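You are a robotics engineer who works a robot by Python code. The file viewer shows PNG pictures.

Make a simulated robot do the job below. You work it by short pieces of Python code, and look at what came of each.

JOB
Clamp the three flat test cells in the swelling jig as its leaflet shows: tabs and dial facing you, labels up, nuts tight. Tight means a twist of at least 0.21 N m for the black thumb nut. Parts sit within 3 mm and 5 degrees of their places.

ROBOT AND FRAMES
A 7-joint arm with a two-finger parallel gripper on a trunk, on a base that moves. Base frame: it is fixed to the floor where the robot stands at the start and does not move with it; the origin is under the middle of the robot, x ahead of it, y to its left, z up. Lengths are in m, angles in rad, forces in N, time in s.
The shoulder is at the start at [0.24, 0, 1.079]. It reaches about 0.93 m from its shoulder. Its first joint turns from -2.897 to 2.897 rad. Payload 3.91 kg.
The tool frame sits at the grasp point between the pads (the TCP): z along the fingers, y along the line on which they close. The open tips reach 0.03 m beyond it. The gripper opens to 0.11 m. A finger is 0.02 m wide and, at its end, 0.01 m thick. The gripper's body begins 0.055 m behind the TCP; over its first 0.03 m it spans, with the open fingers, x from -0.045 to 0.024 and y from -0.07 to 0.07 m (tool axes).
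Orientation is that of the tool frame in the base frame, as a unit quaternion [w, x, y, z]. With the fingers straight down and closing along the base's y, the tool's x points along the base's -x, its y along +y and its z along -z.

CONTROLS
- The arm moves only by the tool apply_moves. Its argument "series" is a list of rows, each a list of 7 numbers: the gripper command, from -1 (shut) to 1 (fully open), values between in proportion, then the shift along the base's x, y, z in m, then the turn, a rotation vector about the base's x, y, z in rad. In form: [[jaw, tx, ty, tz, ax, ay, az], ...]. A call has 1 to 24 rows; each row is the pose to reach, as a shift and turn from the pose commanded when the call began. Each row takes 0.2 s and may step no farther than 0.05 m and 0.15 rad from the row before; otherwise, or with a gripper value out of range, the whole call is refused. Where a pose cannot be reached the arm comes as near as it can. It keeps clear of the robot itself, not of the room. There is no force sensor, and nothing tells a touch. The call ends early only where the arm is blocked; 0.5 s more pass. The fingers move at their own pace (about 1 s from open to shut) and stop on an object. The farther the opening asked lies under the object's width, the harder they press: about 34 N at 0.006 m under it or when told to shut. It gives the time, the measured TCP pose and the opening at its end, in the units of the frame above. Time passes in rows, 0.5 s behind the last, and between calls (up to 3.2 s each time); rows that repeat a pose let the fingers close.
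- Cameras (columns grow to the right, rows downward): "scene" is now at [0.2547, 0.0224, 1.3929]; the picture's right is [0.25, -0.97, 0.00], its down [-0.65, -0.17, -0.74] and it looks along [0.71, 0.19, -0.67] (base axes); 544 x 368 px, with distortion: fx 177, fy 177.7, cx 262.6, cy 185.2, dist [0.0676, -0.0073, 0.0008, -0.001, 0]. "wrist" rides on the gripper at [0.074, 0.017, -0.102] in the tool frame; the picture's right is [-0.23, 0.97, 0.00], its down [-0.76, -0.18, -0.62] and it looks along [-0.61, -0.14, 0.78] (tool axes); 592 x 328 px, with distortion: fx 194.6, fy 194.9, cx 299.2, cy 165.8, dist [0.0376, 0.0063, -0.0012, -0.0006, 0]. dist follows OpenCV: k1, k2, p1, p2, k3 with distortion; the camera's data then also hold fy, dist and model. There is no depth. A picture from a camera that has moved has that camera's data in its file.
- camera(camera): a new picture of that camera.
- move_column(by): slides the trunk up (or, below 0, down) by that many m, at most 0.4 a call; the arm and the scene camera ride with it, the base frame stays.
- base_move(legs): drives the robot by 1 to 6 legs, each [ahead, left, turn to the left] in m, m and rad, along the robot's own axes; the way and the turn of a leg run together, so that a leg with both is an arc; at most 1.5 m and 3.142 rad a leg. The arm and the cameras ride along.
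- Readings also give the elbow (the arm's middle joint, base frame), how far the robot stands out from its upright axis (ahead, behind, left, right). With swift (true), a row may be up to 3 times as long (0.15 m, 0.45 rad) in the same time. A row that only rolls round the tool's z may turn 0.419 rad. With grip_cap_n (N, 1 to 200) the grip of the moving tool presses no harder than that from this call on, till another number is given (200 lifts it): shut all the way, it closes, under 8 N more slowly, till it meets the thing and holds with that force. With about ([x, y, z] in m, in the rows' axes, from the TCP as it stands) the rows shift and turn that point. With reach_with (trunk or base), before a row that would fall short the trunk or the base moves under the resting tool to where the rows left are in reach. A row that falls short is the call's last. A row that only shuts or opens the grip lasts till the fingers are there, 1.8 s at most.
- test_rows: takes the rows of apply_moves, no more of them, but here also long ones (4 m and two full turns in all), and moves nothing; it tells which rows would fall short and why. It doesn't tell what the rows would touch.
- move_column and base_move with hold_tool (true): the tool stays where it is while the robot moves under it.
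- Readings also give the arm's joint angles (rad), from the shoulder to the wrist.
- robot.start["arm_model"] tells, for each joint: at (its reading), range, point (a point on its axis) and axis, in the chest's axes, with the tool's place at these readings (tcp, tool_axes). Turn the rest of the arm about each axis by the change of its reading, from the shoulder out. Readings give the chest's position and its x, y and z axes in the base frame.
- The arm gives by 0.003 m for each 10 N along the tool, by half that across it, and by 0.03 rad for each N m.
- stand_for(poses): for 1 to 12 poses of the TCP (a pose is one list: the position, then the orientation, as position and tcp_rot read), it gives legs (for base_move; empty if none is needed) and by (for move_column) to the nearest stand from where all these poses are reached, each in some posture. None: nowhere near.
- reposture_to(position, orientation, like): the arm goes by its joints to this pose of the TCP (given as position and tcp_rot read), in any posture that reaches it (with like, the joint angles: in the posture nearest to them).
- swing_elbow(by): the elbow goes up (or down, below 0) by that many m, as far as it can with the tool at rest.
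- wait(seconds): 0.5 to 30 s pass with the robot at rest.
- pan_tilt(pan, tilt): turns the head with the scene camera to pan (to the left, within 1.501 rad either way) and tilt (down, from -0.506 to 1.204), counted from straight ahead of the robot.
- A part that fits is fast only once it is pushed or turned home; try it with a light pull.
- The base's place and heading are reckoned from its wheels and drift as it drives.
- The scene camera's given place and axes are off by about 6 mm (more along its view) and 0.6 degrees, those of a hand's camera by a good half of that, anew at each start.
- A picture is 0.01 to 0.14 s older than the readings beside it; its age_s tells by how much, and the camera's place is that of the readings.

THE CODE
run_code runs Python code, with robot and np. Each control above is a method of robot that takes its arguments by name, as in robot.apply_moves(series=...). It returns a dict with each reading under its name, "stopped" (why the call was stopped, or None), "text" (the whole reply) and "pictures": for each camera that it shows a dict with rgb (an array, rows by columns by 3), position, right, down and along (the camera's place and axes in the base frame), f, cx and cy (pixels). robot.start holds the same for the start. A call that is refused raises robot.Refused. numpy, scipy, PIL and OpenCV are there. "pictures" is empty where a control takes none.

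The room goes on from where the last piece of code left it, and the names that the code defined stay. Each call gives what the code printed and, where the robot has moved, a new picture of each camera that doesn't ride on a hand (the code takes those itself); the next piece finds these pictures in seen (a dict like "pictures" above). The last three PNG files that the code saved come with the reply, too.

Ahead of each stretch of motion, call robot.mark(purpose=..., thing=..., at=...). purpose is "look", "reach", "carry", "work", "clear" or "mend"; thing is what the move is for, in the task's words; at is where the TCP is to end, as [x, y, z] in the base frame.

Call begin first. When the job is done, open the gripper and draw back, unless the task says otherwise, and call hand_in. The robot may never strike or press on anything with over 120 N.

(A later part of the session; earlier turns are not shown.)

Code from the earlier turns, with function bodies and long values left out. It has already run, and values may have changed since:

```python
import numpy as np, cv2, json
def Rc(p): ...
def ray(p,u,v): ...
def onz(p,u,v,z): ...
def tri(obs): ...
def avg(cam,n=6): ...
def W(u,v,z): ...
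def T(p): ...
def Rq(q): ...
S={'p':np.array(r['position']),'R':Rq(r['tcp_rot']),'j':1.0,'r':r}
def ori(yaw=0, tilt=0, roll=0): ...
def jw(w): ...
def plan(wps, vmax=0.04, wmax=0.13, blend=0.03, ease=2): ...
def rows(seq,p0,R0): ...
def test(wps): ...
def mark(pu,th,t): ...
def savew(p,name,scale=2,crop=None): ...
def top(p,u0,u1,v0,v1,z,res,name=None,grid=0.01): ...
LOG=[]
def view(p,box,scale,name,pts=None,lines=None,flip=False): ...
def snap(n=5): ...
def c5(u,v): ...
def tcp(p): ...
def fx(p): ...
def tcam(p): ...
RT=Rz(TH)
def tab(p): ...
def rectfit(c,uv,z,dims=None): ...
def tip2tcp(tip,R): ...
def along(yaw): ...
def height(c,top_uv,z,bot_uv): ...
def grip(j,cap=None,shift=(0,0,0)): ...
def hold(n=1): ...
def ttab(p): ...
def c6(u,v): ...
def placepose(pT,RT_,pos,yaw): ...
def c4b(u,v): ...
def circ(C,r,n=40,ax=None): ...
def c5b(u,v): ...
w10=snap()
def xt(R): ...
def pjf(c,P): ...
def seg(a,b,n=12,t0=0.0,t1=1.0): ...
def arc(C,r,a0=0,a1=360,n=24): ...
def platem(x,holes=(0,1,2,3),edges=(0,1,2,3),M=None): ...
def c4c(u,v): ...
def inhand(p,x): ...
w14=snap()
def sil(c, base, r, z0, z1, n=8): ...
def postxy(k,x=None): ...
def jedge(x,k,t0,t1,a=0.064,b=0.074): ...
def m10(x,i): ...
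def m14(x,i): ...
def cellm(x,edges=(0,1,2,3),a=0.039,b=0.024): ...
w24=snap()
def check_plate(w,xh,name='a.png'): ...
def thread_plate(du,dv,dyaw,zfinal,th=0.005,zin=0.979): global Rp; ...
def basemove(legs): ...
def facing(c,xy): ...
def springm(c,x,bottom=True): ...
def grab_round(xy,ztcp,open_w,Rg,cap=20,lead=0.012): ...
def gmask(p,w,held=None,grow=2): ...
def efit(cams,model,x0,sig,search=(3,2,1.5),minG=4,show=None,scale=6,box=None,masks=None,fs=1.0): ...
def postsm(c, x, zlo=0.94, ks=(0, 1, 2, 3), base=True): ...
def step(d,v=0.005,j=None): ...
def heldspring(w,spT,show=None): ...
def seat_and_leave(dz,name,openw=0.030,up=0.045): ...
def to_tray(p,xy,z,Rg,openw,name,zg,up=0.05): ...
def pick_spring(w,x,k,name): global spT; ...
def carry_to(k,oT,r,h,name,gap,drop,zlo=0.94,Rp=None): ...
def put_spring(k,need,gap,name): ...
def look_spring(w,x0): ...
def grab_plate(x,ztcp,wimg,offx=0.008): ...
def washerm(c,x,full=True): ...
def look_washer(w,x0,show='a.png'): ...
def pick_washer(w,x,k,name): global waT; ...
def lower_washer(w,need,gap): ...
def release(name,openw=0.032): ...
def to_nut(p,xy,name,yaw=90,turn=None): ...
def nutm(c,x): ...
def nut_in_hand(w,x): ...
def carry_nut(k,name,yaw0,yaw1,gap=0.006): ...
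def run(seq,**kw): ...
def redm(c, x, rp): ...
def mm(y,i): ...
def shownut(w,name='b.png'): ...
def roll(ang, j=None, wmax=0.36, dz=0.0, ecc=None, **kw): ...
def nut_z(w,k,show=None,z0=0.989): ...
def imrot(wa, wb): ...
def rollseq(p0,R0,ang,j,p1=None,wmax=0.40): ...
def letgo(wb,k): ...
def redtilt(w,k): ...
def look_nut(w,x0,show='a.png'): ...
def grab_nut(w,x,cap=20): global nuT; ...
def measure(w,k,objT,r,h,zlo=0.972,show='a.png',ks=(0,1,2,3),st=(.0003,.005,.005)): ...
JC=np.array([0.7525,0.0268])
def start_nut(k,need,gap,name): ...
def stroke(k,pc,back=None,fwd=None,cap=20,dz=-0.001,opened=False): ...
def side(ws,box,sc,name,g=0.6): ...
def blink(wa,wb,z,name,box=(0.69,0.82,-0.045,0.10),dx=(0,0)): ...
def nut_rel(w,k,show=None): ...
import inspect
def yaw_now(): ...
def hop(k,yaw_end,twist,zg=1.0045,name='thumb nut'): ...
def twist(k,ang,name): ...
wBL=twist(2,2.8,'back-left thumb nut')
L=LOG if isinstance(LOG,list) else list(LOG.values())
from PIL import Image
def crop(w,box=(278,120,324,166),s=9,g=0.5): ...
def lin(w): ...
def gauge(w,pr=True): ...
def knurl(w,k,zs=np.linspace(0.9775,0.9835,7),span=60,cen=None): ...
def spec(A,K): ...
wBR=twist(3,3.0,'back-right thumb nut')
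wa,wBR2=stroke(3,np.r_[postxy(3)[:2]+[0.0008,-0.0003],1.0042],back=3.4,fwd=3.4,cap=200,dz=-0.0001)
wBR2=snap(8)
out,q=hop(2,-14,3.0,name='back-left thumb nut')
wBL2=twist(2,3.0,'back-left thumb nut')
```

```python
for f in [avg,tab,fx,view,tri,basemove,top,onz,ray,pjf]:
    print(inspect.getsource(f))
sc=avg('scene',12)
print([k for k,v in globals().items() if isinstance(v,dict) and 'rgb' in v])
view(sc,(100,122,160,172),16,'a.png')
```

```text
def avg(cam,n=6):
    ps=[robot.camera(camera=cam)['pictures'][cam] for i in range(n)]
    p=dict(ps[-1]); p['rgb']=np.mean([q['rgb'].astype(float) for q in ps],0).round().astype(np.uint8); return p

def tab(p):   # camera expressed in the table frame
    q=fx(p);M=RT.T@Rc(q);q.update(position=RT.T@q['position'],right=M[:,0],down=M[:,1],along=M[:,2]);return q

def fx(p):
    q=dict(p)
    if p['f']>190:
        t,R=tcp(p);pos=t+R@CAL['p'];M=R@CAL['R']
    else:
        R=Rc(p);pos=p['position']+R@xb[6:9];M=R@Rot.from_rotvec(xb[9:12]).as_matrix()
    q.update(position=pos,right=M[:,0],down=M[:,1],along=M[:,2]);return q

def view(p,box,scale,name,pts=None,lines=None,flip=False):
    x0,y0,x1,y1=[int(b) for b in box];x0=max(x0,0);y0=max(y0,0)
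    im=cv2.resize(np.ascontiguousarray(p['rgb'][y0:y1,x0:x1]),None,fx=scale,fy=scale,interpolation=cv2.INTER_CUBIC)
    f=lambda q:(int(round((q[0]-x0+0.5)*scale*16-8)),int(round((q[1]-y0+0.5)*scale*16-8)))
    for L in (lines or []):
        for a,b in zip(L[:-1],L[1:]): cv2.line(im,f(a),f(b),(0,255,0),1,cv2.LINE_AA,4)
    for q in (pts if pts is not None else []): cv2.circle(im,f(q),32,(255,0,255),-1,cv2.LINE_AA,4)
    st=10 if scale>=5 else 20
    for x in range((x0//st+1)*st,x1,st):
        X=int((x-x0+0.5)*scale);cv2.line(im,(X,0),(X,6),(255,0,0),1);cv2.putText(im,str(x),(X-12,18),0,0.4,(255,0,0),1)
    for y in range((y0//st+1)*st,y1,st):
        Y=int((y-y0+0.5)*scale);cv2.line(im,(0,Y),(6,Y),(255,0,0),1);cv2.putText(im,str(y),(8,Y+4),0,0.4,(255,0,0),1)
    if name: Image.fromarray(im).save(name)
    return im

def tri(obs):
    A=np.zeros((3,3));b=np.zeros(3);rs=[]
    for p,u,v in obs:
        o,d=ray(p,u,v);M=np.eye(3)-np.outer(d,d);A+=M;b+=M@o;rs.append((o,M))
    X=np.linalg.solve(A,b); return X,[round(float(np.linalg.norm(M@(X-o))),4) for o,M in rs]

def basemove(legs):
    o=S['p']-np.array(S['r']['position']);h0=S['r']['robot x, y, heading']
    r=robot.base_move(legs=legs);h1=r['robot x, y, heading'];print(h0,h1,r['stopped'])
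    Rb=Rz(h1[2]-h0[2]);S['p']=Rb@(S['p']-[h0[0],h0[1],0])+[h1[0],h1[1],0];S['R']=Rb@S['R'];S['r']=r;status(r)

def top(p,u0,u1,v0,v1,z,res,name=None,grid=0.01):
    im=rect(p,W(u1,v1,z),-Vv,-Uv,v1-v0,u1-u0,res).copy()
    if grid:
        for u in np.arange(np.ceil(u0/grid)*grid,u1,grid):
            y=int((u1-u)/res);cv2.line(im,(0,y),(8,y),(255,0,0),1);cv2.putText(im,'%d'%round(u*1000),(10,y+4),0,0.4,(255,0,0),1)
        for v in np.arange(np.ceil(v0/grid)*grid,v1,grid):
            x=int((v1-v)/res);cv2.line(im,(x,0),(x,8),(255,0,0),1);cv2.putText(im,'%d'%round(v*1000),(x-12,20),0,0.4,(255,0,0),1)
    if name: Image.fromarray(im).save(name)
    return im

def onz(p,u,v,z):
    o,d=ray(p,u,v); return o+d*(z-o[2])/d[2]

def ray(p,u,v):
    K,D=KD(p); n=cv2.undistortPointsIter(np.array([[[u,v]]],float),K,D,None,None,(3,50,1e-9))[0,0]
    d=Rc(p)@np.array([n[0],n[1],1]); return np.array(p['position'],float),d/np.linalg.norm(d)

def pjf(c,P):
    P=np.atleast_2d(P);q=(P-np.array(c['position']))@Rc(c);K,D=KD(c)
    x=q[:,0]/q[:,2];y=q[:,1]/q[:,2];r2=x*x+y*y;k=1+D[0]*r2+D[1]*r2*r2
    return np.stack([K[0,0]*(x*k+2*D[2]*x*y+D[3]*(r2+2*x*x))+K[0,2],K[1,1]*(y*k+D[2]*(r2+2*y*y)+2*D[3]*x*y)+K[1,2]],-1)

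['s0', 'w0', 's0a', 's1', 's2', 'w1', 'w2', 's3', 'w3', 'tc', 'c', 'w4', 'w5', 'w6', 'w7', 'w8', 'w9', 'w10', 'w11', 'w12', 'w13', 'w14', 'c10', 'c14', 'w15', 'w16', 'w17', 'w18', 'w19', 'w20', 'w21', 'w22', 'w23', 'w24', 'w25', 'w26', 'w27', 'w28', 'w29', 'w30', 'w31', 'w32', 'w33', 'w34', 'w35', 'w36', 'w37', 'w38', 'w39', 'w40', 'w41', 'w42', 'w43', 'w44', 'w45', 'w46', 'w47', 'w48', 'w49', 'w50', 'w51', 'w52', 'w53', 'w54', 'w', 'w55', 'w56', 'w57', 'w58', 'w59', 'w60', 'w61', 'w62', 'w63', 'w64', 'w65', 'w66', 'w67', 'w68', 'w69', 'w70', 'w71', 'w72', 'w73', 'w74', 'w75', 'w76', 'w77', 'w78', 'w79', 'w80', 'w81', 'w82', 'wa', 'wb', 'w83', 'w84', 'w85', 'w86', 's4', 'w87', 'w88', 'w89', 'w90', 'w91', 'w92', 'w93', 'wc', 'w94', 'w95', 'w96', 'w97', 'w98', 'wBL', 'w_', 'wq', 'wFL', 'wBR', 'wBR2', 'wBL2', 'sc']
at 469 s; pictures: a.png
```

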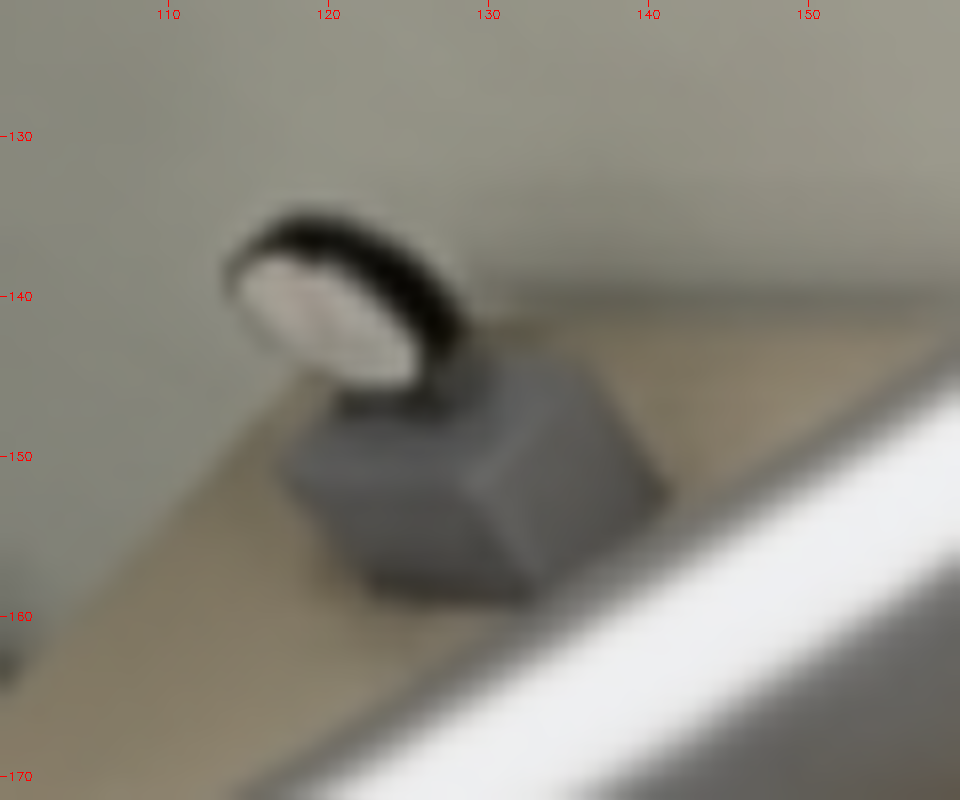

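```python
cs=tab(sc)
for uv in [(123,158),(133,159),(141,152.5)]: print(onz(cs,*uv,0.881))
D0=np.array([1.06,0.54,0.98])
allp={k:v for k,v in globals().items() if isinstance(v,dict) and 'rgb' in v and k not in('c','tc','c10','c14','cs','w','w_','wa','wb')}
for i,v in enumerate(LOG): allp['L%d'%i]=v
res=[]
for k,v in allp.items():
    try: c_=tab(v)
    except Exception as e: continue
    q=(D0-c_['position'])@Rc(c_)
    if q[2]<0.1: continue
    uv=pjf(c_,D0)[0];H,Wd=v['rgb'].shape[:2]
    if 10<uv[0]<Wd-10 and 10<uv[1]<H-10 and abs(q[0]/q[2])<1.6:
        if v['f']>190 and uv[1]>205: continue
        res.append((round(np.linalg.norm(q),3),k,np.round(uv),np.round(c_['position'],3)))
for r_ in sorted(res,key=lambda a:a[0])[:40]: print(r_)
```

```text
[1.0706 0.5861 0.881 ]
[1.0638 0.5384 0.881 ]
[1.1123 0.5239 0.881 ]
(np.float64(0.973), 's2', array([140., 138.]), array([0.388, 0.004, 1.435]))
(np.float64(0.975), 's3', array([140., 139.]), array([0.387, 0.004, 1.438]))
(np.float64(1.009), 's4', array([118., 141.]), array([ 0.407, -0.077,  1.438]))
(np.float64(1.009), 'sc', array([118., 141.]), array([ 0.406, -0.077,  1.438]))
(np.float64(1.063), 's1', array([288.,  97.]), array([0.224, 0.025, 1.385]))
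(np.float64(1.066), 's0', array([169., 131.]), array([ 0.249, -0.015,  1.394]))
(np.float64(1.066), 's0a', array([169., 131.]), array([ 0.249, -0.015,  1.394]))
at 469 s; pictures: none, as the robot has not moved
```

```python
D0=np.array([1.088,0.556,0.98])
ims=[]
for k in ['s0a','s1','s2','sc','w10','w24']:
    v=allp[k];c_=tab(v);uv=pjf(c_,D0)[0];print(k,uv,c_['position'])
    x0=int(np.clip(uv[0]-22,0,v['rgb'].shape[1]-44));y0=int(np.clip(uv[1]-18,0,v['rgb'].shape[0]-44))
    v2=dict(v);v2['rgb']=((v['rgb']/255.)**0.7*255).astype(np.uint8)
    ims.append(view(v2,(x0,y0,x0+44,y0+44),10,None))
Image.fromarray(np.vstack([np.hstack(ims[:3]),np.hstack(ims[3:])])).save('a.png')
```

```text
s0a [168.9041 128.7039] [ 0.249  -0.0152  1.3939]
s1 [288.6871  94.0638] [0.2239 0.0246 1.3852]
s2 [139.11   134.6287] [0.3876 0.0037 1.4346]
sc [118.0438 137.5189] [ 0.4062 -0.0773  1.4378]
w10 [572.0601 258.652 ] [0.6659 0.0365 1.1396]
w24 [ 83.7215 319.9906] [0.69   0.3371 1.0721]
at 469 s; pictures: a.png
```

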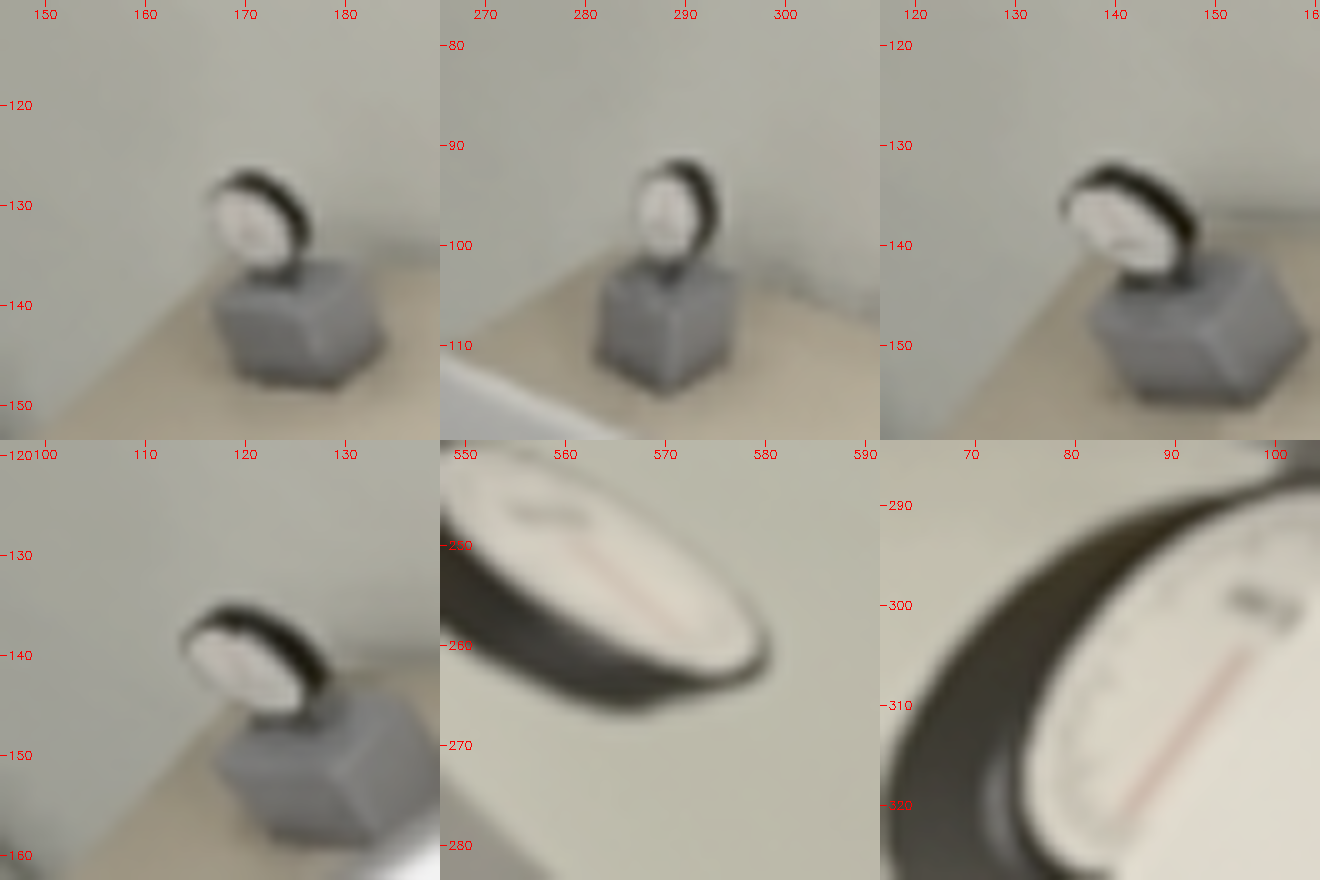

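```python
a=view(w10,(505,205,592,280),7,None);b=view(w24,(55,253,142,328),7,None)
Image.fromarray(np.hstack([a,b])).save('a.png')
import os;print(sorted(os.listdir('.')))
```

```text
['.link', '.mark', '.new', '.shown', 'a.png', 'a0.png', 'a1.png', 'a3.png', 'b.png', 'c.png', 'cur.png', 'd.png', 'l.png', 'now.json', 'pics', 'printed.txt', 's.png', 's2.png', 's3.png', 't.png', 't2.png', 't3.png', 'w.png', 'w2.png']
at 469 s; pictures: a.png
```

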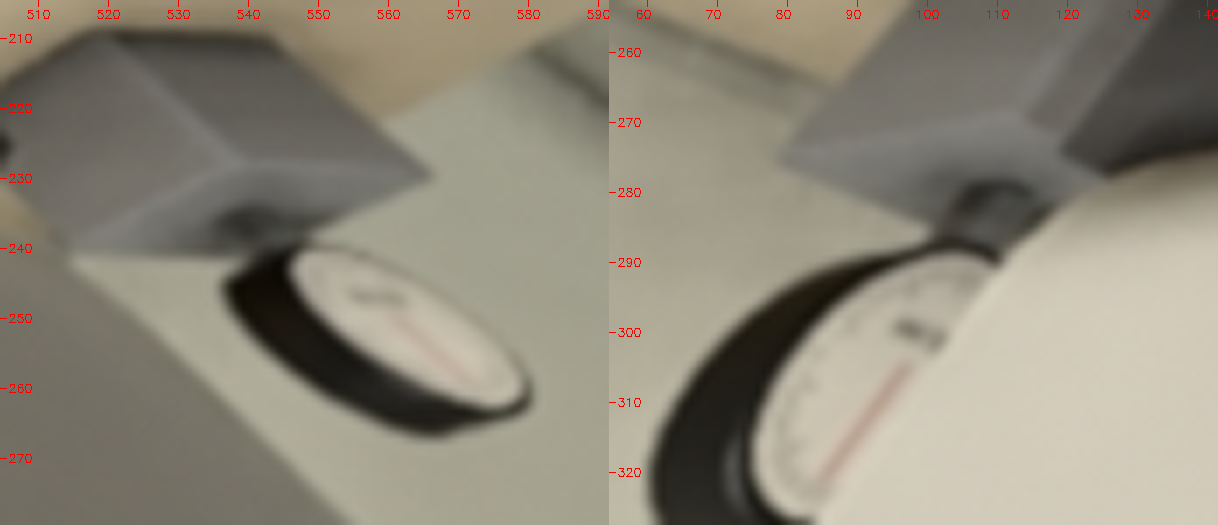

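```python
c10,c24,cs=tab(w10),tab(w24),tab(sc)
print(tri([(c10,538.5,227.5),(c24,111,269),(cs,128.7,151)]),tri([(c10,538.5,227.5),(c24,111,269)]))
print(tri([(c10,514.5,241),(c24,79,275.5),(cs,135.5,144.5)]))
print(tri([(c10,566.5,229.5),(cs,116.8,150.5)]))
print(onz(c10,518.5,209,0.881),onz(c10,543.5,210,0.881))
print(tri([(c10,561,249.5),(c24,98,304),(cs,120,141.5)]),tri([(c10,561,249.5),(c24,98,304)]))
print(tri([(c10,573,259),(c24,84.5,322)]))
```

```text
(array([1.0654, 0.5309, 0.928 ]), [0.0014, 0.0011, 0.0017]) (array([1.0689, 0.533 , 0.9273]), [0.0004, 0.0004])
(array([1.1194, 0.5253, 0.9283]), [0.0053, 0.0018, 0.0054])
(array([1.0667, 0.5801, 0.9299]), [0.0025, 0.0025])
[1.0705 0.5345 0.881 ] [1.0758 0.5891 0.881 ]
(array([1.09  , 0.5599, 0.9608]), [0.0022, 0.0005, 0.0022]) (array([1.0952, 0.5631, 0.96  ]), [0.0002, 0.0002])
(array([1.0902, 0.5596, 0.9805]), [0.0007, 0.0007])
at 469 s; pictures: none, as the robot has not moved
```

```python
def dial_circ(C,psi,r,off,a0=0,a1=360,n=40):
    # psi: yaw in degrees; the face looks along -u turned by psi; a=90 is the top
    p=np.radians(psi);nf=-np.array([np.cos(p),np.sin(p),0]);e=np.array([np.sin(p),-np.cos(p),0])  # e: to the right as seen from the front
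    a=np.radians(np.linspace(a0,a1,n));return np.array(C)+nf*off+r*(np.cos(a)[:,None]*e+np.sin(a)[:,None]*np.array([0,0,1.]))
def blk(C,psi,s,z):
    p=np.radians(psi);eu=np.array([np.cos(p),np.sin(p),0]);ev=np.array([-np.sin(p),np.cos(p),0])
    return [np.array([C[0],C[1],z])+s*(a*eu+b*ev) for a,b in[(-1,-1),(-1,1),(1,1),(1,-1)]]  # FR FL BL BR
def dm(x,i):
    C=x[:3];psi,R_,t,rf,bpsi,s,zt=x[3:10]
    T_=blk(C,bpsi,s,zt);B_=blk(C,bpsi,s,0.881)
    if i==0: return [dial_circ(C,psi,rf,t/2,-60,170),dial_circ(C,psi,R_,-t/2,-40,80,20),dial_circ(C,psi,R_,t/2,95,140,8),seg(T_[1],B_[1],10,.1,.9),seg(B_[0],B_[1],10,.1,.9),seg(T_[1],T_[2],6,.05,.4),seg(T_[3],T_[2],6,.05,.5),seg(B_[0],B_[3],6,.05,.5)]
    if i==1: return [dial_circ(C,psi,rf,t/2,-85,85),dial_circ(C,psi,R_,-t/2,-55,60,20),seg(T_[3],B_[3],10,.1,.7),seg(T_[3],T_[2],6,.05,.6)]
    return [dial_circ(C,psi,rf,t/2,-60,120,16),dial_circ(C,psi,R_,-t/2,0,100,10),seg(T_[1],B_[1],6,.1,.9),seg(B_[0],B_[1],6,.1,.9),seg(T_[3],B_[3],6,.1,.9)]
x0=[1.099,0.559,0.962,-6,0.027,0.014,0.025,-6,0.027,0.928]
xd,e=efit([c10,c24],dm,x0,[.01,.01,.01,10,.003,.004,.003,10,.003,.004],search=(5,4,3,2,1.5),show='a.png',scale=7,minG=3)
print(xd,e,efit.sd)
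view(cs,(100,122,160,172),12,'b.png',lines=[pjf(cs,L_) for L_ in dm(xd,2)]);
```

```text
[ 1.1039  0.5609  0.9629 -7.0612  0.0236  0.0169  0.0212 -5.3367  0.0288  0.9271] (171, 0.09) [0.0004 0.0003 0.0002 0.6189 0.0002 0.0004 0.0002 1.0214 0.0002 0.0003]
at 469 s; pictures: a.png, b.png
```

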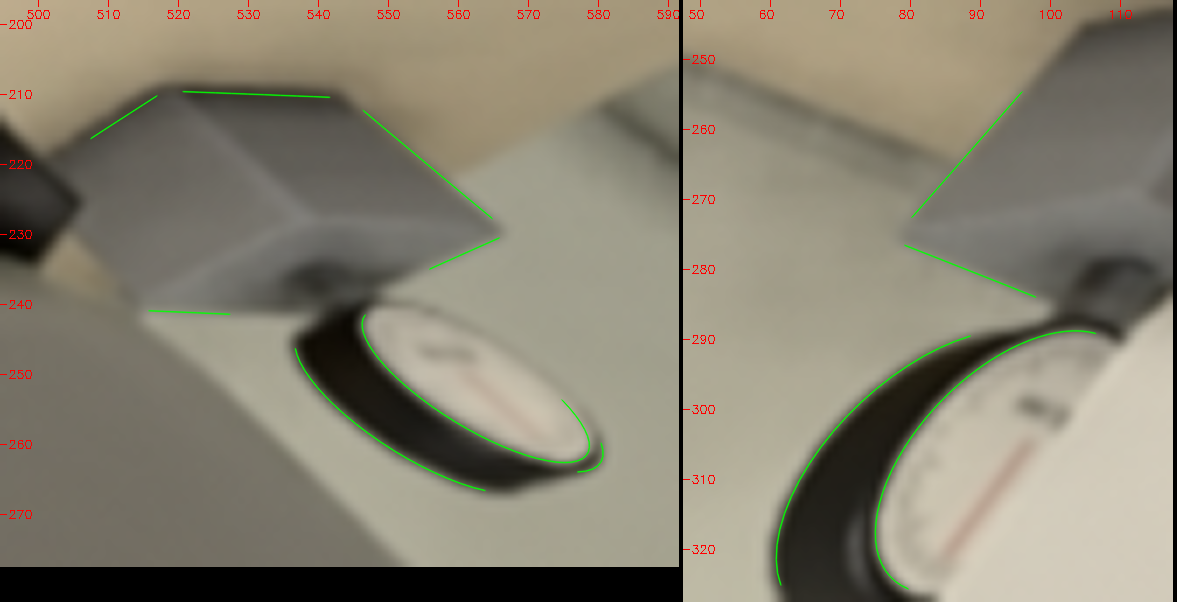

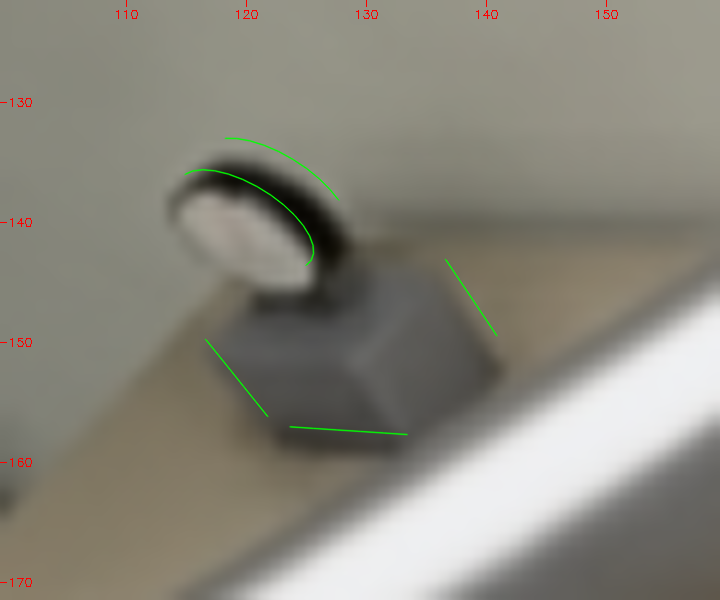

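```python
view(sc,(0,60,272,368),4,'a.png')
for nm,uv,z in [('front edge',(240,263),0.881),('front edge',(60,267),0.881),('left corner',(7,268),0.881),('left edge',(104,160),0.881),('back edge',(150,141.3),0.881),('back edge',(180,141),0.881),('floor/wall',(92,352),0),('floor/wall',(130,275),0),('leg foot',(158,304),0)]:
    print(nm,onz(cs,*uv,z))
print(S['r']['text'])
print(T(np.array(S['r']['elbow'])),T(np.array(S['r']['chest position'])))
```

```text
front edge [ 0.5874 -0.0031  0.881 ]
front edge [0.5905 0.5077 0.881 ]
left corner [0.5933 0.646  0.881 ]
left edge [1.0557 0.6611 0.881 ]
back edge [1.205  0.5194 0.881 ]
back edge [1.2098 0.3682 0.881 ]
floor/wall [0.4192 0.9081 0.    ]
floor/wall [0.8088 0.907  0.    ]
leg foot [0.6285 0.6339 0.    ]
time: 468.8
position: [0.7681, 0.2013, 1.0031]
tcp_rot: [-0.003, 0.036, 0.999, -0.002]
gripper_width: 0.0255
joint angles: [-1.412, 1.642, 1.401, 2.066, 1.421, 1.688, 2.712]
elbow: [0.4394, 0.3432, 1.1635]
joints allow a turn about the tool's z of: [0.175, -4.189]
trunk travel left (down, up): [-0.645, 0.037]
robot x, y, heading: [0.1714, -0.0519, 0.167]
stands out: [0.684, 0.34, 0.416, 0.34]
chest position: [0.3098, -0.0332, 1.1315]
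chest axes: [[0.9861, 0.166, 0.0003], [-0.166, 0.9861, 0.0], [-0.0002, -0.0001, 1.0]]
head pan, tilt: [0.0, 0.848]
[0.49   0.266  1.1635] [ 0.3001 -0.0839  1.1315]
at 469 s; pictures: a.png
```

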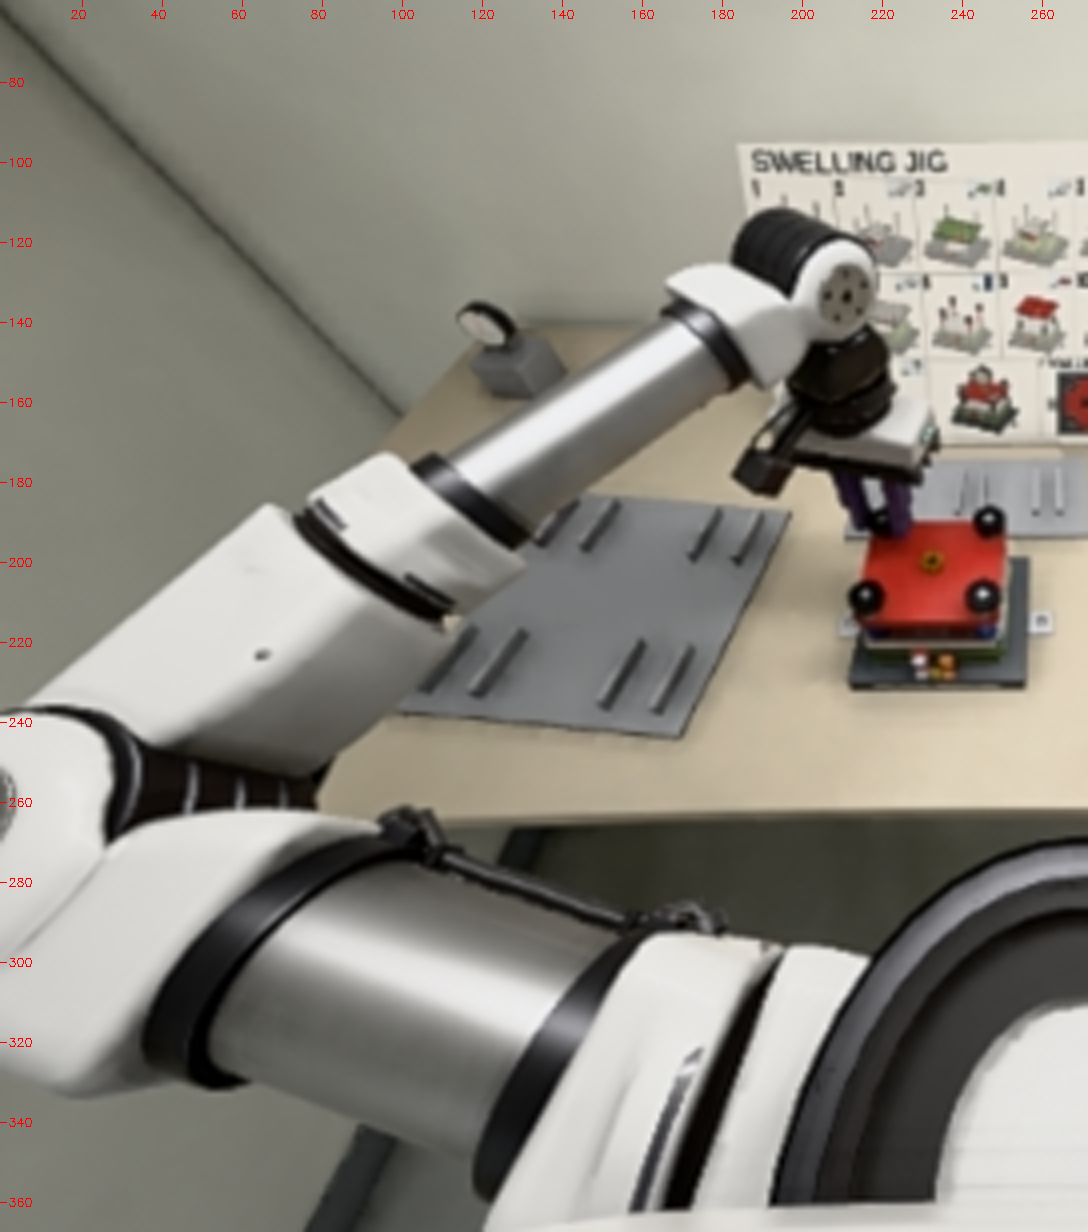

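```python
DC=np.array([1.099,0.559,0.962])
for dB in [(0.04,0.36),(0.04,0.32),(0.0,0.36),(0.05,0.28)]:
  for tl in (0,15):
    d=np.r_[dB,0];Rg=ori(-7,tl);g=DC-(RT.T@Rg)[:,2]*0.018-d
    j=np.r_[JC[:2],1.012]-(RT.T@ori(-0.74,tl))[:,2]*0.018-d
    print(dB,tl,end=': ')
    test([(T(S['p'])+[0,0,0.07],S['R'],0.2),(g+[-0.02,0,0.07],Rg,0.2),(g,Rg,0.2),(g+[0,0,0.07],Rg,0.2),(g+[-0.2,-0.14,0.09],Rg,0.2),(j+[0,0,0.07],ori(-0.74,tl),0.2),(j,ori(-0.74,tl),0.2)])
```

```text
(0.04, 0.36) 0: would fall short: row 2, 3, 4, 5 (row 2: joint 7 at its end (1 is at the shoulder); short by 0.114 m and 0.035 rad; another posture of the arm reaches the last pose; with reach_with the robot looks for a place from which the rows are in reach)
(0.04, 0.36) 15: would fall short: row 2, 3, 4, 5 (row 2: joint 7 at its end (1 is at the shoulder); short by 0.088 m and 0.087 rad; another posture of the arm reaches the last pose; with reach_with the robot looks for a place from which the rows are in reach)
(0.04, 0.32) 0: would fall short: row 2, 3, 4, 5 (row 2: joint 7 at its end (1 is at the shoulder); short by 0.149 m and 0.052 rad; another posture of the arm reaches the last pose; with reach_with the robot looks for a place from which the rows are in reach)
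(0.04, 0.32) 15: would fall short: row 2, 3, 4, 5 (row 2: joint 7 at its end (1 is at the shoulder); short by 0.135 m and 0.14 rad; another posture of the arm reaches the last pose; with reach_with the robot looks for a place from which the rows are in reach)
(0.0, 0.36) 0: would fall short: row 2, 3, 4, 5 (row 2: joint 7 at its end (1 is at the shoulder); short by 0.147 m and 0.052 rad; another posture of the arm reaches the last pose; with reach_with the robot looks for a place from which the rows are in reach)
(0.0, 0.36) 15: would fall short: row 2, 3, 4, 5 (row 2: joint 7 at its end (1 is at the shoulder); short by 0.123 m and 0.122 rad; another posture of the arm reaches the last pose; with reach_with the robot looks for a place from which the rows are in reach)
(0.05, 0.28) 0: would fall short: row 2, 3, 4, 5 (row 2: joint 7 at its end (1 is at the shoulder); short by 0.176 m and 0.07 rad; another posture of the arm reaches the last pose; with reach_with the robot looks for a place from which the rows are in reach)
(0.05, 0.28) 15: would fall short: row 2, 3, 4, 5 (row 2: joint 7 at its end (1 is at the shoulder); short by 0.167 m and 0.157 rad; another posture of the arm reaches the last pose; with reach_with the robot looks for a place from which the rows are in reach)
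at 469 s; pictures: scene
```

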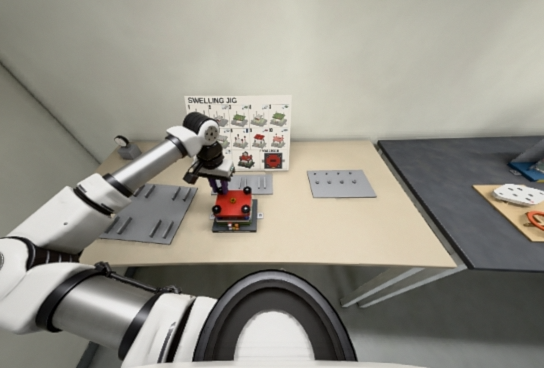

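```python
for uv in [(25,86.5),(50,112),(97,160.5)]:
    o,d=ray(cs,*uv);print('wall corner',o+d*(0.907-o[1])/d[1])
def tq(wps):
    seq=[(W(*w[0]),w[1],w[2]) for w in wps]
    return robot.test_rows(series=rows(seq,S['p'],S['R']))['text'][:120]
for dB in [(0.04,0.42),(0.04,0.47),(0.04,0.52)]:
  for tl in (0,15,25,35):
    d=np.r_[dB,0];Rg=ori(-7,tl);g=DC-(RT.T@Rg)[:,2]*0.018-d
    j=np.r_[JC[:2],1.012]-(RT.T@ori(-0.74,tl))[:,2]*0.018-d
    print(dB,tl,tq([(T(S['p'])+[0,0,0.07],S['R'],0.2),(g+[-0.02,0,0.07],Rg,0.2),(g,Rg,0.2),(g+[0,0,0.07],Rg,0.2),(g+[-0.2,-0.14,0.09],Rg,0.2),(j+[0,0,0.07],ori(-0.74,tl),0.2),(j,ori(-0.74,tl),0.2)]))
print('flipped')
for dB in [(0.04,0.28),(0.04,0.32),(0.04,0.36)]:
  for tl in (0,-10,-15):
    d=np.r_[dB,0];Rg=ori(173,tl);g=DC-(RT.T@Rg)[:,2]*0.018-d
    j=np.r_[JC[:2],1.012]-(RT.T@ori(179.26,tl))[:,2]*0.018-d
    print(dB,tl,tq([(T(S['p'])+[0,0,0.07],ori(80),0.2),(g+[-0.02,0,0.07],ori(160,tl),0.2),(g,Rg,0.2),(g+[0,0,0.07],Rg,0.2),(g+[-0.2,-0.14,0.09],Rg,0.2)]))
print(robot.start['arm_model'])
```

```text
wall corner [1.2368 0.907  1.1159]
wall corner [1.2369 0.907  1.0101]
wall corner [1.2359 0.907  0.7224]
(0.04, 0.42) 0 would fall short: row 2, 3, 4, 5 (row 2: joint 7 at its end (1 is at the shoulder); short by 0.055 m and 0.017 rad; anot
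(0.04, 0.42) 15 would fall short: row 2, 3, 4 (row 2: joint 7 at its end (1 is at the shoulder); short by 0.016 m and 0.017 rad; another
(0.04, 0.42) 25 every row is in reach
(0.04, 0.42) 35 every row is in reach
(0.04, 0.47) 0 would fall short: row 2, 3, 4 (row 2: joint 7 at its end (1 is at the shoulder); short by 0.014 m and 0.0 rad; another p
(0.04, 0.47) 15 every row is in reach
(0.04, 0.47) 25 every row is in reach
(0.04, 0.47) 35 every row is in reach
(0.04, 0.52) 0 every row is in reach
(0.04, 0.52) 15 every row is in reach
(0.04, 0.52) 25 every row is in reach
(0.04, 0.52) 35 every row is in reach
flipped
(0.04, 0.28) 0 would fall short: row 2, 3, 4 (row 2: the arm is stretched; short by 0.022 m and 0.087 rad; another posture of the arm r
(0.04, 0.28) -10 would fall short: row 3, 4 (row 3: the arm is stretched; short by 0.068 m and 5.603 rad; another posture of the arm reac
(0.04, 0.28) -15 would fall short: row 3 (row 3: the arm is stretched; short by 0.065 m and 5.341 rad; another posture of the arm reaches
(0.04, 0.32) 0 would fall short: row 3, 4 (row 3: the arm is stretched; short by 0.066 m and 5.463 rad; another posture of the arm reac
(0.04, 0.32) -10 would fall short: row 3 (row 3: the arm is stretched; short by 0.056 m and 4.573 rad; another posture of the arm reaches
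(0.04, 0.32) -15 would fall short: row 3 (row 3: the arm is stretched; short by 0.055 m and 4.573 rad; another posture of the arm reaches
(0.04, 0.36) 0 would fall short: row 3, 4 (row 3: joint 7 at its end (1 is at the shoulder); short by 0.042 m and 3.526 rad; another po
(0.04, 0.36) -10 would fall short: row 3 (row 3: joint 7 at its end (1 is at the shoulder); short by 0.043 m and 3.56 rad; another postur
(0.04, 0.36) -15 would fall short: row 3 (row 3: joint 7 at its end (1 is at the shoulder); short by 0.043 m and 3.578 rad; another postu
{'at': [-0.14416, 1.90031, 1.09223, 1.82649, 1.10392, 1.91707, 1.29521], 'range': [[-2.86234, 2.86234], [-1.15192, 2.16421], [-2.56563, 2.56563], [0.03491, 2.56563], [-2.86234, 2.86234], [-2.00713, 2.00713], [-3.00197, 3.00197]], 'point': [[0.1, 0.0, 0.1], [0.1, 0.0, 0.0], [0.2011, 0.0147, 0.0349], [0.4364, 0.0172, 0.1318], [0.4387, -0.0904, 0.1859], [0.376, -0.312, 0.2691], [0.376, -0.312, 0.1991]], 'axis': [[0.0, 0.0, -1.0], [0.1437, -0.9896, 0.0], [0.9364, 0.136, 0.3235], [0.3504, -0.4145, -0.8399], [-0.2561, -0.905, 0.3398], [0.9622, -0.2723, 0.0], [-0.0001, -0.0004, -1.0]], 'slides': [False, False, False, False, False, False, False], 'tcp': [0.376, -0.312, 0.0641], 'tool_axes': [[-1.0, 0.0002, 0.0001], [0.0002, 1.0, -0.0004], [-0.0001, -0.0004, -1.0]]}
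at 469 s; pictures: scene
```

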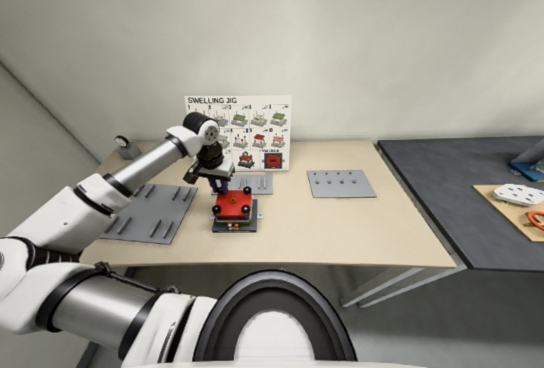

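```python
Pf=np.array([[u,v,0] for u in (-0.1,0.2,0.5) for v in (0.35,0.55,0.75)])
sco=[]
for k,v in allp.items():
    try: c_=tab(v)
    except: continue
    q=(Pf-c_['position'])@Rc(c_);uv=pjf(c_,Pf);H,Wd=v['rgb'].shape[:2]
    ok=(q[:,2]>0.2)&(uv[:,0]>0)&(uv[:,0]<Wd)&(uv[:,1]>0)&(uv[:,1]<H)&(abs(q[:,0]/q[:,2])<1.6)
    if v['f']>190:
        m=gmask(v,v.get('w',0.04));ok&=~m[np.clip(uv[:,1],0,H-1).astype(int),np.clip(uv[:,0],0,Wd-1).astype(int)]
    sco.append((ok.sum(),k,np.round(c_['position'],2)))
sco.sort(key=lambda a:-a[0]);print(sco[:14])
ks=[];seenp=[]
for s_,k,pos in sco:
    if all(np.linalg.norm(pos-q)>0.06 for q in seenp): ks.append(k);seenp.append(pos)
    if len(ks)==4: break
ims=[]
for k in ks:
    v=allp[k];c_=tab(v);Ls=[]
    ring=np.r_[seg((-0.15,0.26,0),(-0.15,0.74,0)),seg((-0.15,0.74,0),(0.55,0.74,0)),seg((0.55,0.74,0),(0.55,0.26,0))]
    q=(ring-c_['position'])@Rc(c_);ring=ring[(q[:,2]>0.1)&(abs(q[:,0]/q[:,2])<1.8)]
    im=view(v,(0,0,v['rgb'].shape[1],v['rgb'].shape[0]),1,None,lines=[pjf(c_,ring)]);ims.append(np.pad(im,((0,368-im.shape[0]),(0,592-im.shape[1]),(0,0))))
print(ks);Image.fromarray(np.vstack([np.hstack(ims[:2]),np.hstack(ims[2:])])).save('a.png')
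```

```text
[(np.int64(9), 's1', array([0.22, 0.02, 1.39])), (np.int64(8), 'w14', array([ 0.74, -0.06,  1.13])), (np.int64(8), 'w15', array([ 0.74, -0.06,  1.11])), (np.int64(8), 'w16', array([ 0.74, -0.06,  1.03])), (np.int64(8), 'w17', array([ 0.74, -0.05,  1.13])), (np.int64(8), 'w26', array([ 0.74, -0.06,  1.12])), (np.int64(8), 'w27', array([ 0.74, -0.06,  1.05])), (np.int64(8), 'w28', array([ 0.73, -0.06,  1.14])), (np.int64(8), 'w33', array([0.82, 0.01, 1.15])), (np.int64(8), 'w36', array([ 0.73, -0.06,  1.12])), (np.int64(8), 'w37', array([ 0.74, -0.05,  1.06])), (np.int64(8), 'w38', array([ 0.74, -0.05,  1.13])), (np.int64(8), 'w54', array([ 0.73, -0.05,  1.13])), (np.int64(8), 'w55', array([ 0.74, -0.05,  1.09]))]
['s1', 'w14', 'w16', 'w33']
at 469 s; pictures: a.png
```

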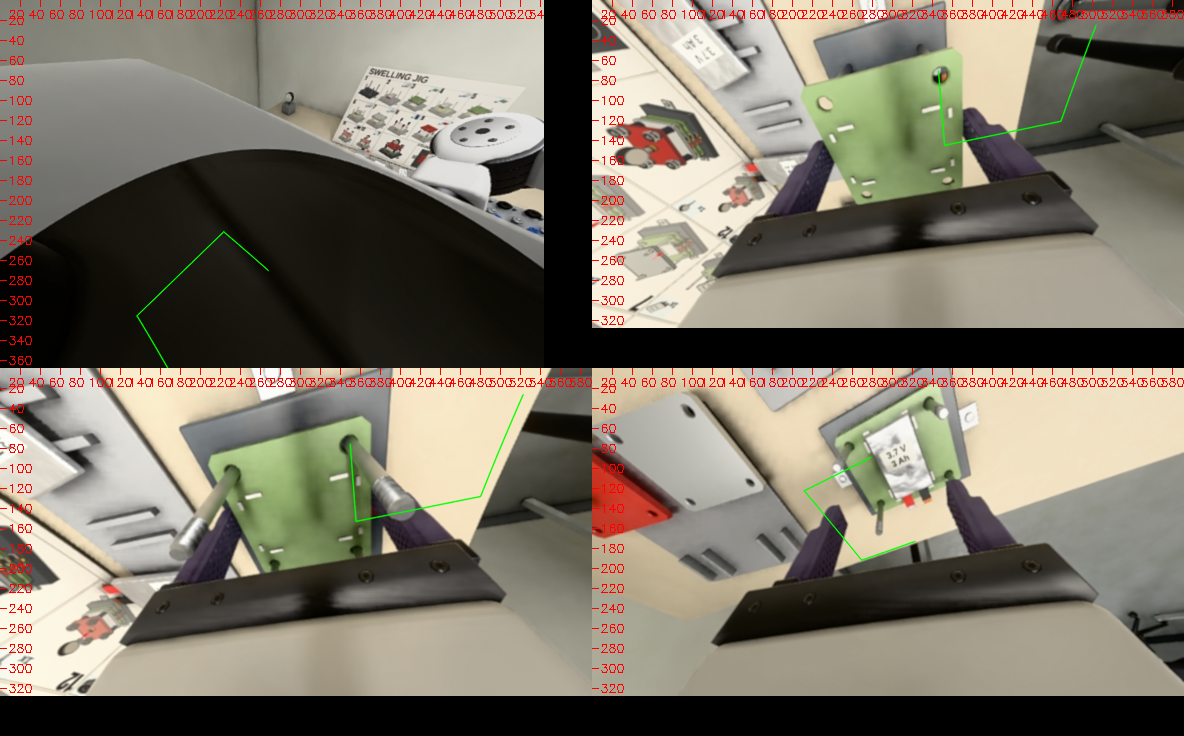

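```python
sco=[]
Pf=np.array([[u,v,0] for u in (-0.3,-0.1,0.1,0.3) for v in (0.35,0.55,0.75)])
for k,v in allp.items():
    if v['f']<190: continue
    c_=tab(v)
    q=(Pf-c_['position'])@Rc(c_);uv=pjf(c_,Pf);H,Wd=v['rgb'].shape[:2]
    ok=(q[:,2]>0.2)&(uv[:,0]>0)&(uv[:,0]<Wd)&(uv[:,1]>0)&(uv[:,1]<H)&(abs(q[:,0]/q[:,2])<1.6)
    m=gmask(v,v.get('w',0.04));ok&=~m[np.clip(uv[:,1],0,H-1).astype(int),np.clip(uv[:,0],0,Wd-1).astype(int)]
    o=c_['position'];ue=o[0]+(Pf[:,0]-o[0])*(o[2]-0.881)/o[2];ok&=ue<0.585
    sco.append((int(ok.sum()),k,np.round(o,2)))
sco.sort(key=lambda a:-a[0]);print(sco[:8])
ims=[]
for k in [sco[0][1],'w14']:
    v=allp[k];c_=tab(v)
    ring=np.r_[seg((-0.15,0.26,0),(-0.15,0.74,0)),seg((-0.15,0.74,0),(0.55,0.74,0)),seg((0.55,0.74,0),(0.55,0.26,0))]
    q=(ring-c_['position'])@Rc(c_);ring=ring[(q[:,2]>0.1)&(abs(q[:,0]/q[:,2])<1.8)]
    v2=dict(v);v2['rgb']=((v['rgb']/255.)**0.7*255).astype(np.uint8)
    ims.append(view(v2,(0,0,592,328),2,None,lines=[pjf(c_,ring)]))
Image.fromarray(np.vstack(ims)).save('a.png')
print(onz(tab(w14),511,128,0))
```

```text
[(6, 'w14', array([ 0.74, -0.06,  1.13])), (6, 'w15', array([ 0.74, -0.06,  1.11])), (6, 'w17', array([ 0.74, -0.05,  1.13])), (6, 'w26', array([ 0.74, -0.06,  1.12])), (6, 'w28', array([ 0.73, -0.06,  1.14])), (6, 'w36', array([ 0.73, -0.06,  1.12])), (6, 'w38', array([ 0.74, -0.05,  1.13])), (6, 'w54', array([ 0.73, -0.05,  1.13]))]
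[-0.4076  0.8606  0.    ]
at 469 s; pictures: a.png
```

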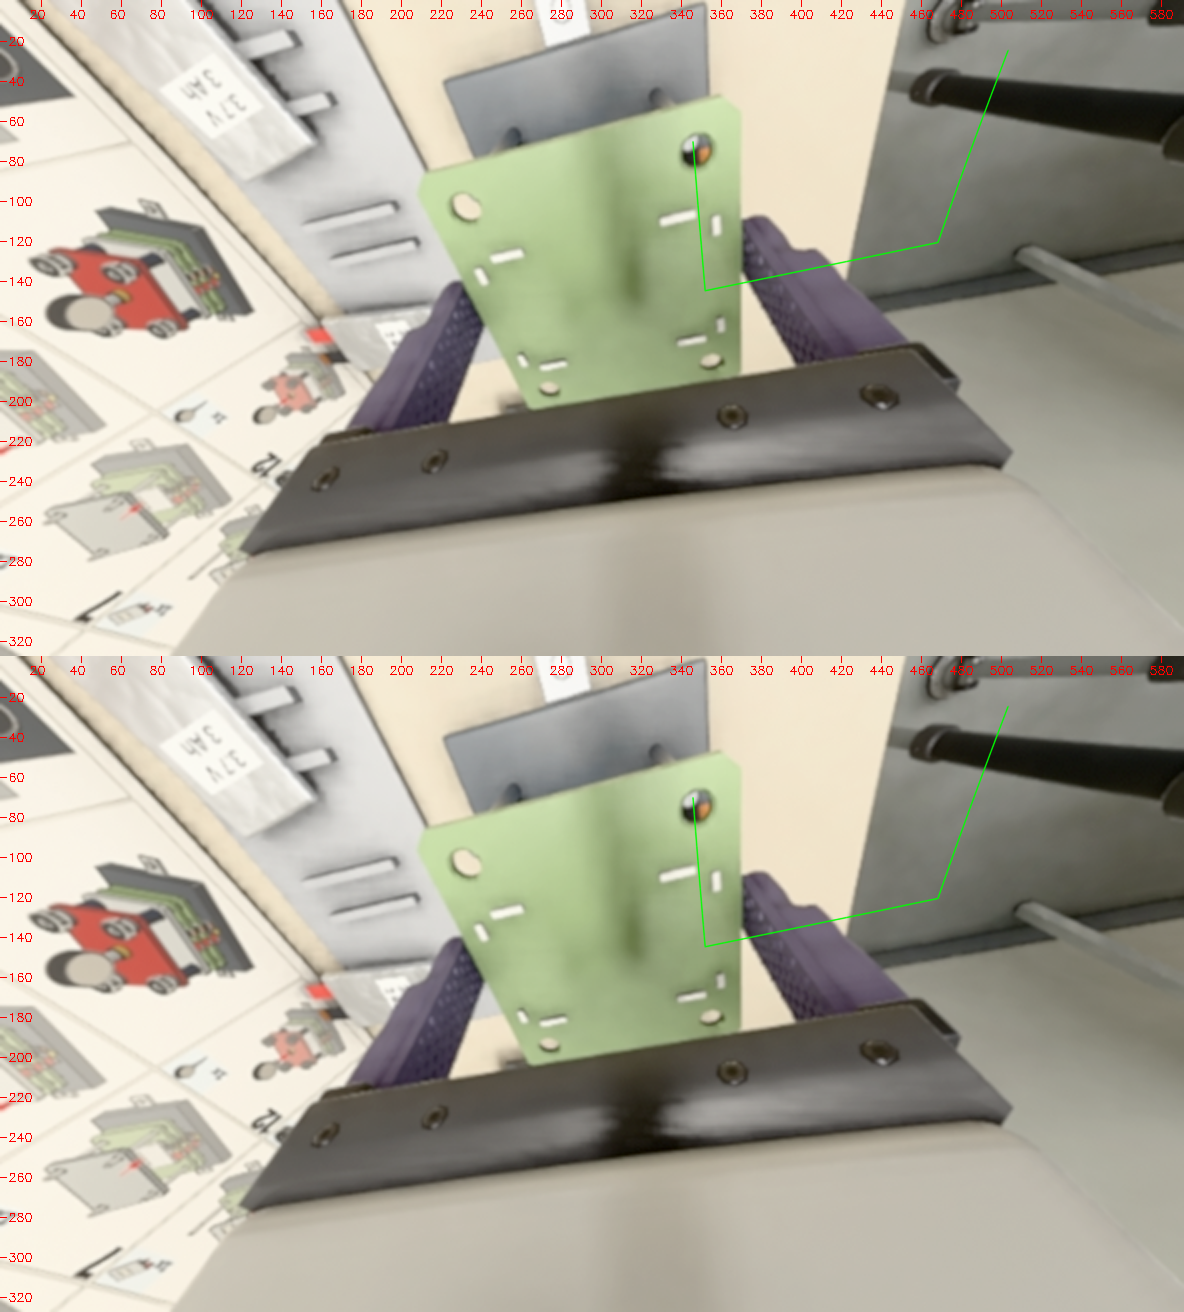

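```python
p=T(S['p']);mark('clear','back-left thumb nut',(p[0],p[1],1.06))
seq=[(S['p'],S['R'],jw(0.04))]
sv=dict(S)
seq+=plan([((p[0],p[1],1.032),S['R'],jw(0.04)),((p[0]+0.02,p[1],1.07),ori(-7,15),jw(0.066))],vmax=[0.018,0.025],blend=0.015)
run(seq)
wj=snap(4)
mark('reach','dial gauge',(p[0]+0.06,p[1]+0.47,1.07))
hb=S['r']['robot x, y, heading'];o0=S['p']-np.array(S['r']['position']);dR0=S['R']@Rq(S['r']['tcp_rot']).T
basemove([[0.04,0.47,0.0]])
print(S['r']['text'])
wd0=snap(6);savew(wd0,'cur.png')
```

```text
t 470.8 T [0.8106 0.0698 1.07  ] err mm [-1.  -1.2  0. ] rot [-0.18  0.29 -0.33] w 0.0661 q [-1.471, 1.658, 1.236, 2.11, 1.45, 1.588, 2.602] stop None
[0.1714, -0.0518, 0.167] [0.1315, 0.4176, 0.176] None
t 474.8 T [0.8493 0.5486 1.0687] err mm [ 0.9  2.1 -1.3] rot [-0.12  0.29 -0.37] w 0.0661 q [-1.471, 1.656, 1.236, 2.11, 1.45, 1.588, 2.604] stop None
time: 474.8
position: [0.7471, 0.6812, 1.0687]
tcp_rot: [0.128, -0.023, 0.992, 0.002]
gripper_width: 0.0661
joint angles: [-1.471, 1.656, 1.236, 2.11, 1.45, 1.588, 2.604]
elbow: [0.3761, 0.8192, 1.1732]
trunk travel left (down, up): [-0.647, 0.036]
robot x, y, heading: [0.1315, 0.4176, 0.176]
stands out: [0.682, 0.34, 0.421, 0.34]
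chest position: [0.2703, 0.4432, 1.1315]
chest axes: [[0.9848, 0.1736, -0.0003], [-0.1736, 0.9848, -0.0003], [0.0002, 0.0003, 1.0]]
head pan, tilt: [0.0, 0.848]
at 475 s; pictures: scene, cur.png
```

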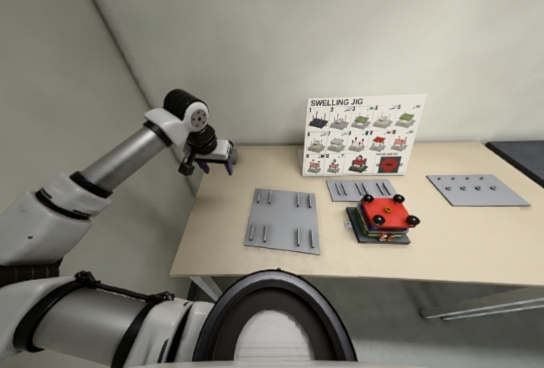

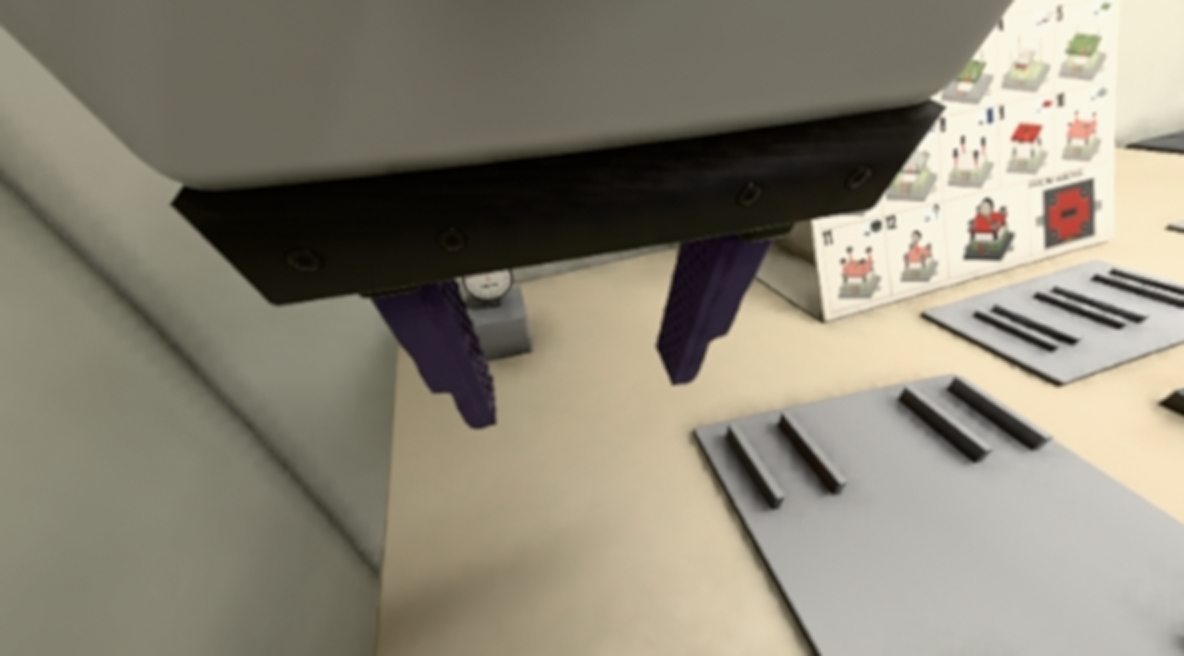

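```python
t0,R0_=tcp(wj);t1,R1_=tcp(wd0)
print('before',wj['cmd']-t0,'now',S['p']-t1)
S['p']=t1+R1_@R0_.T@(wj['cmd']-t0);S['R']=R1_@R0_.T@wj['cR']
print(T(S['p']),yaw_now())
sc2=avg('scene',12);cs2=tab(sc2);cd0=tab(wd0)
a=view(wd0,(322,140,372,200),10,None,lines=[pjf(cd0,L_) for L_ in [dial_circ(DC,-7,0.021,0.008),np.array(blk(DC,-6,0.028,0.881)[:2]+[blk(DC,-6,0.028,0.927)[1],blk(DC,-6,0.028,0.927)[0],blk(DC,-6,0.028,0.881)[0]])]])
b=view(sc2,(340,185,425,252),9,None,lines=[pjf(cs2,arc(postxy(k)+[0,0,0.985],0.014)) for k in range(4)])
Image.fromarray(np.hstack([a,b[:600]])).save('a.png')
```

```text
before [0.0012 0.0014 0.0003] now [-0.0005 -0.0024  0.0012]
[0.8508 0.5499 1.0691] -6.731944906398115
at 475 s; pictures: a.png
```

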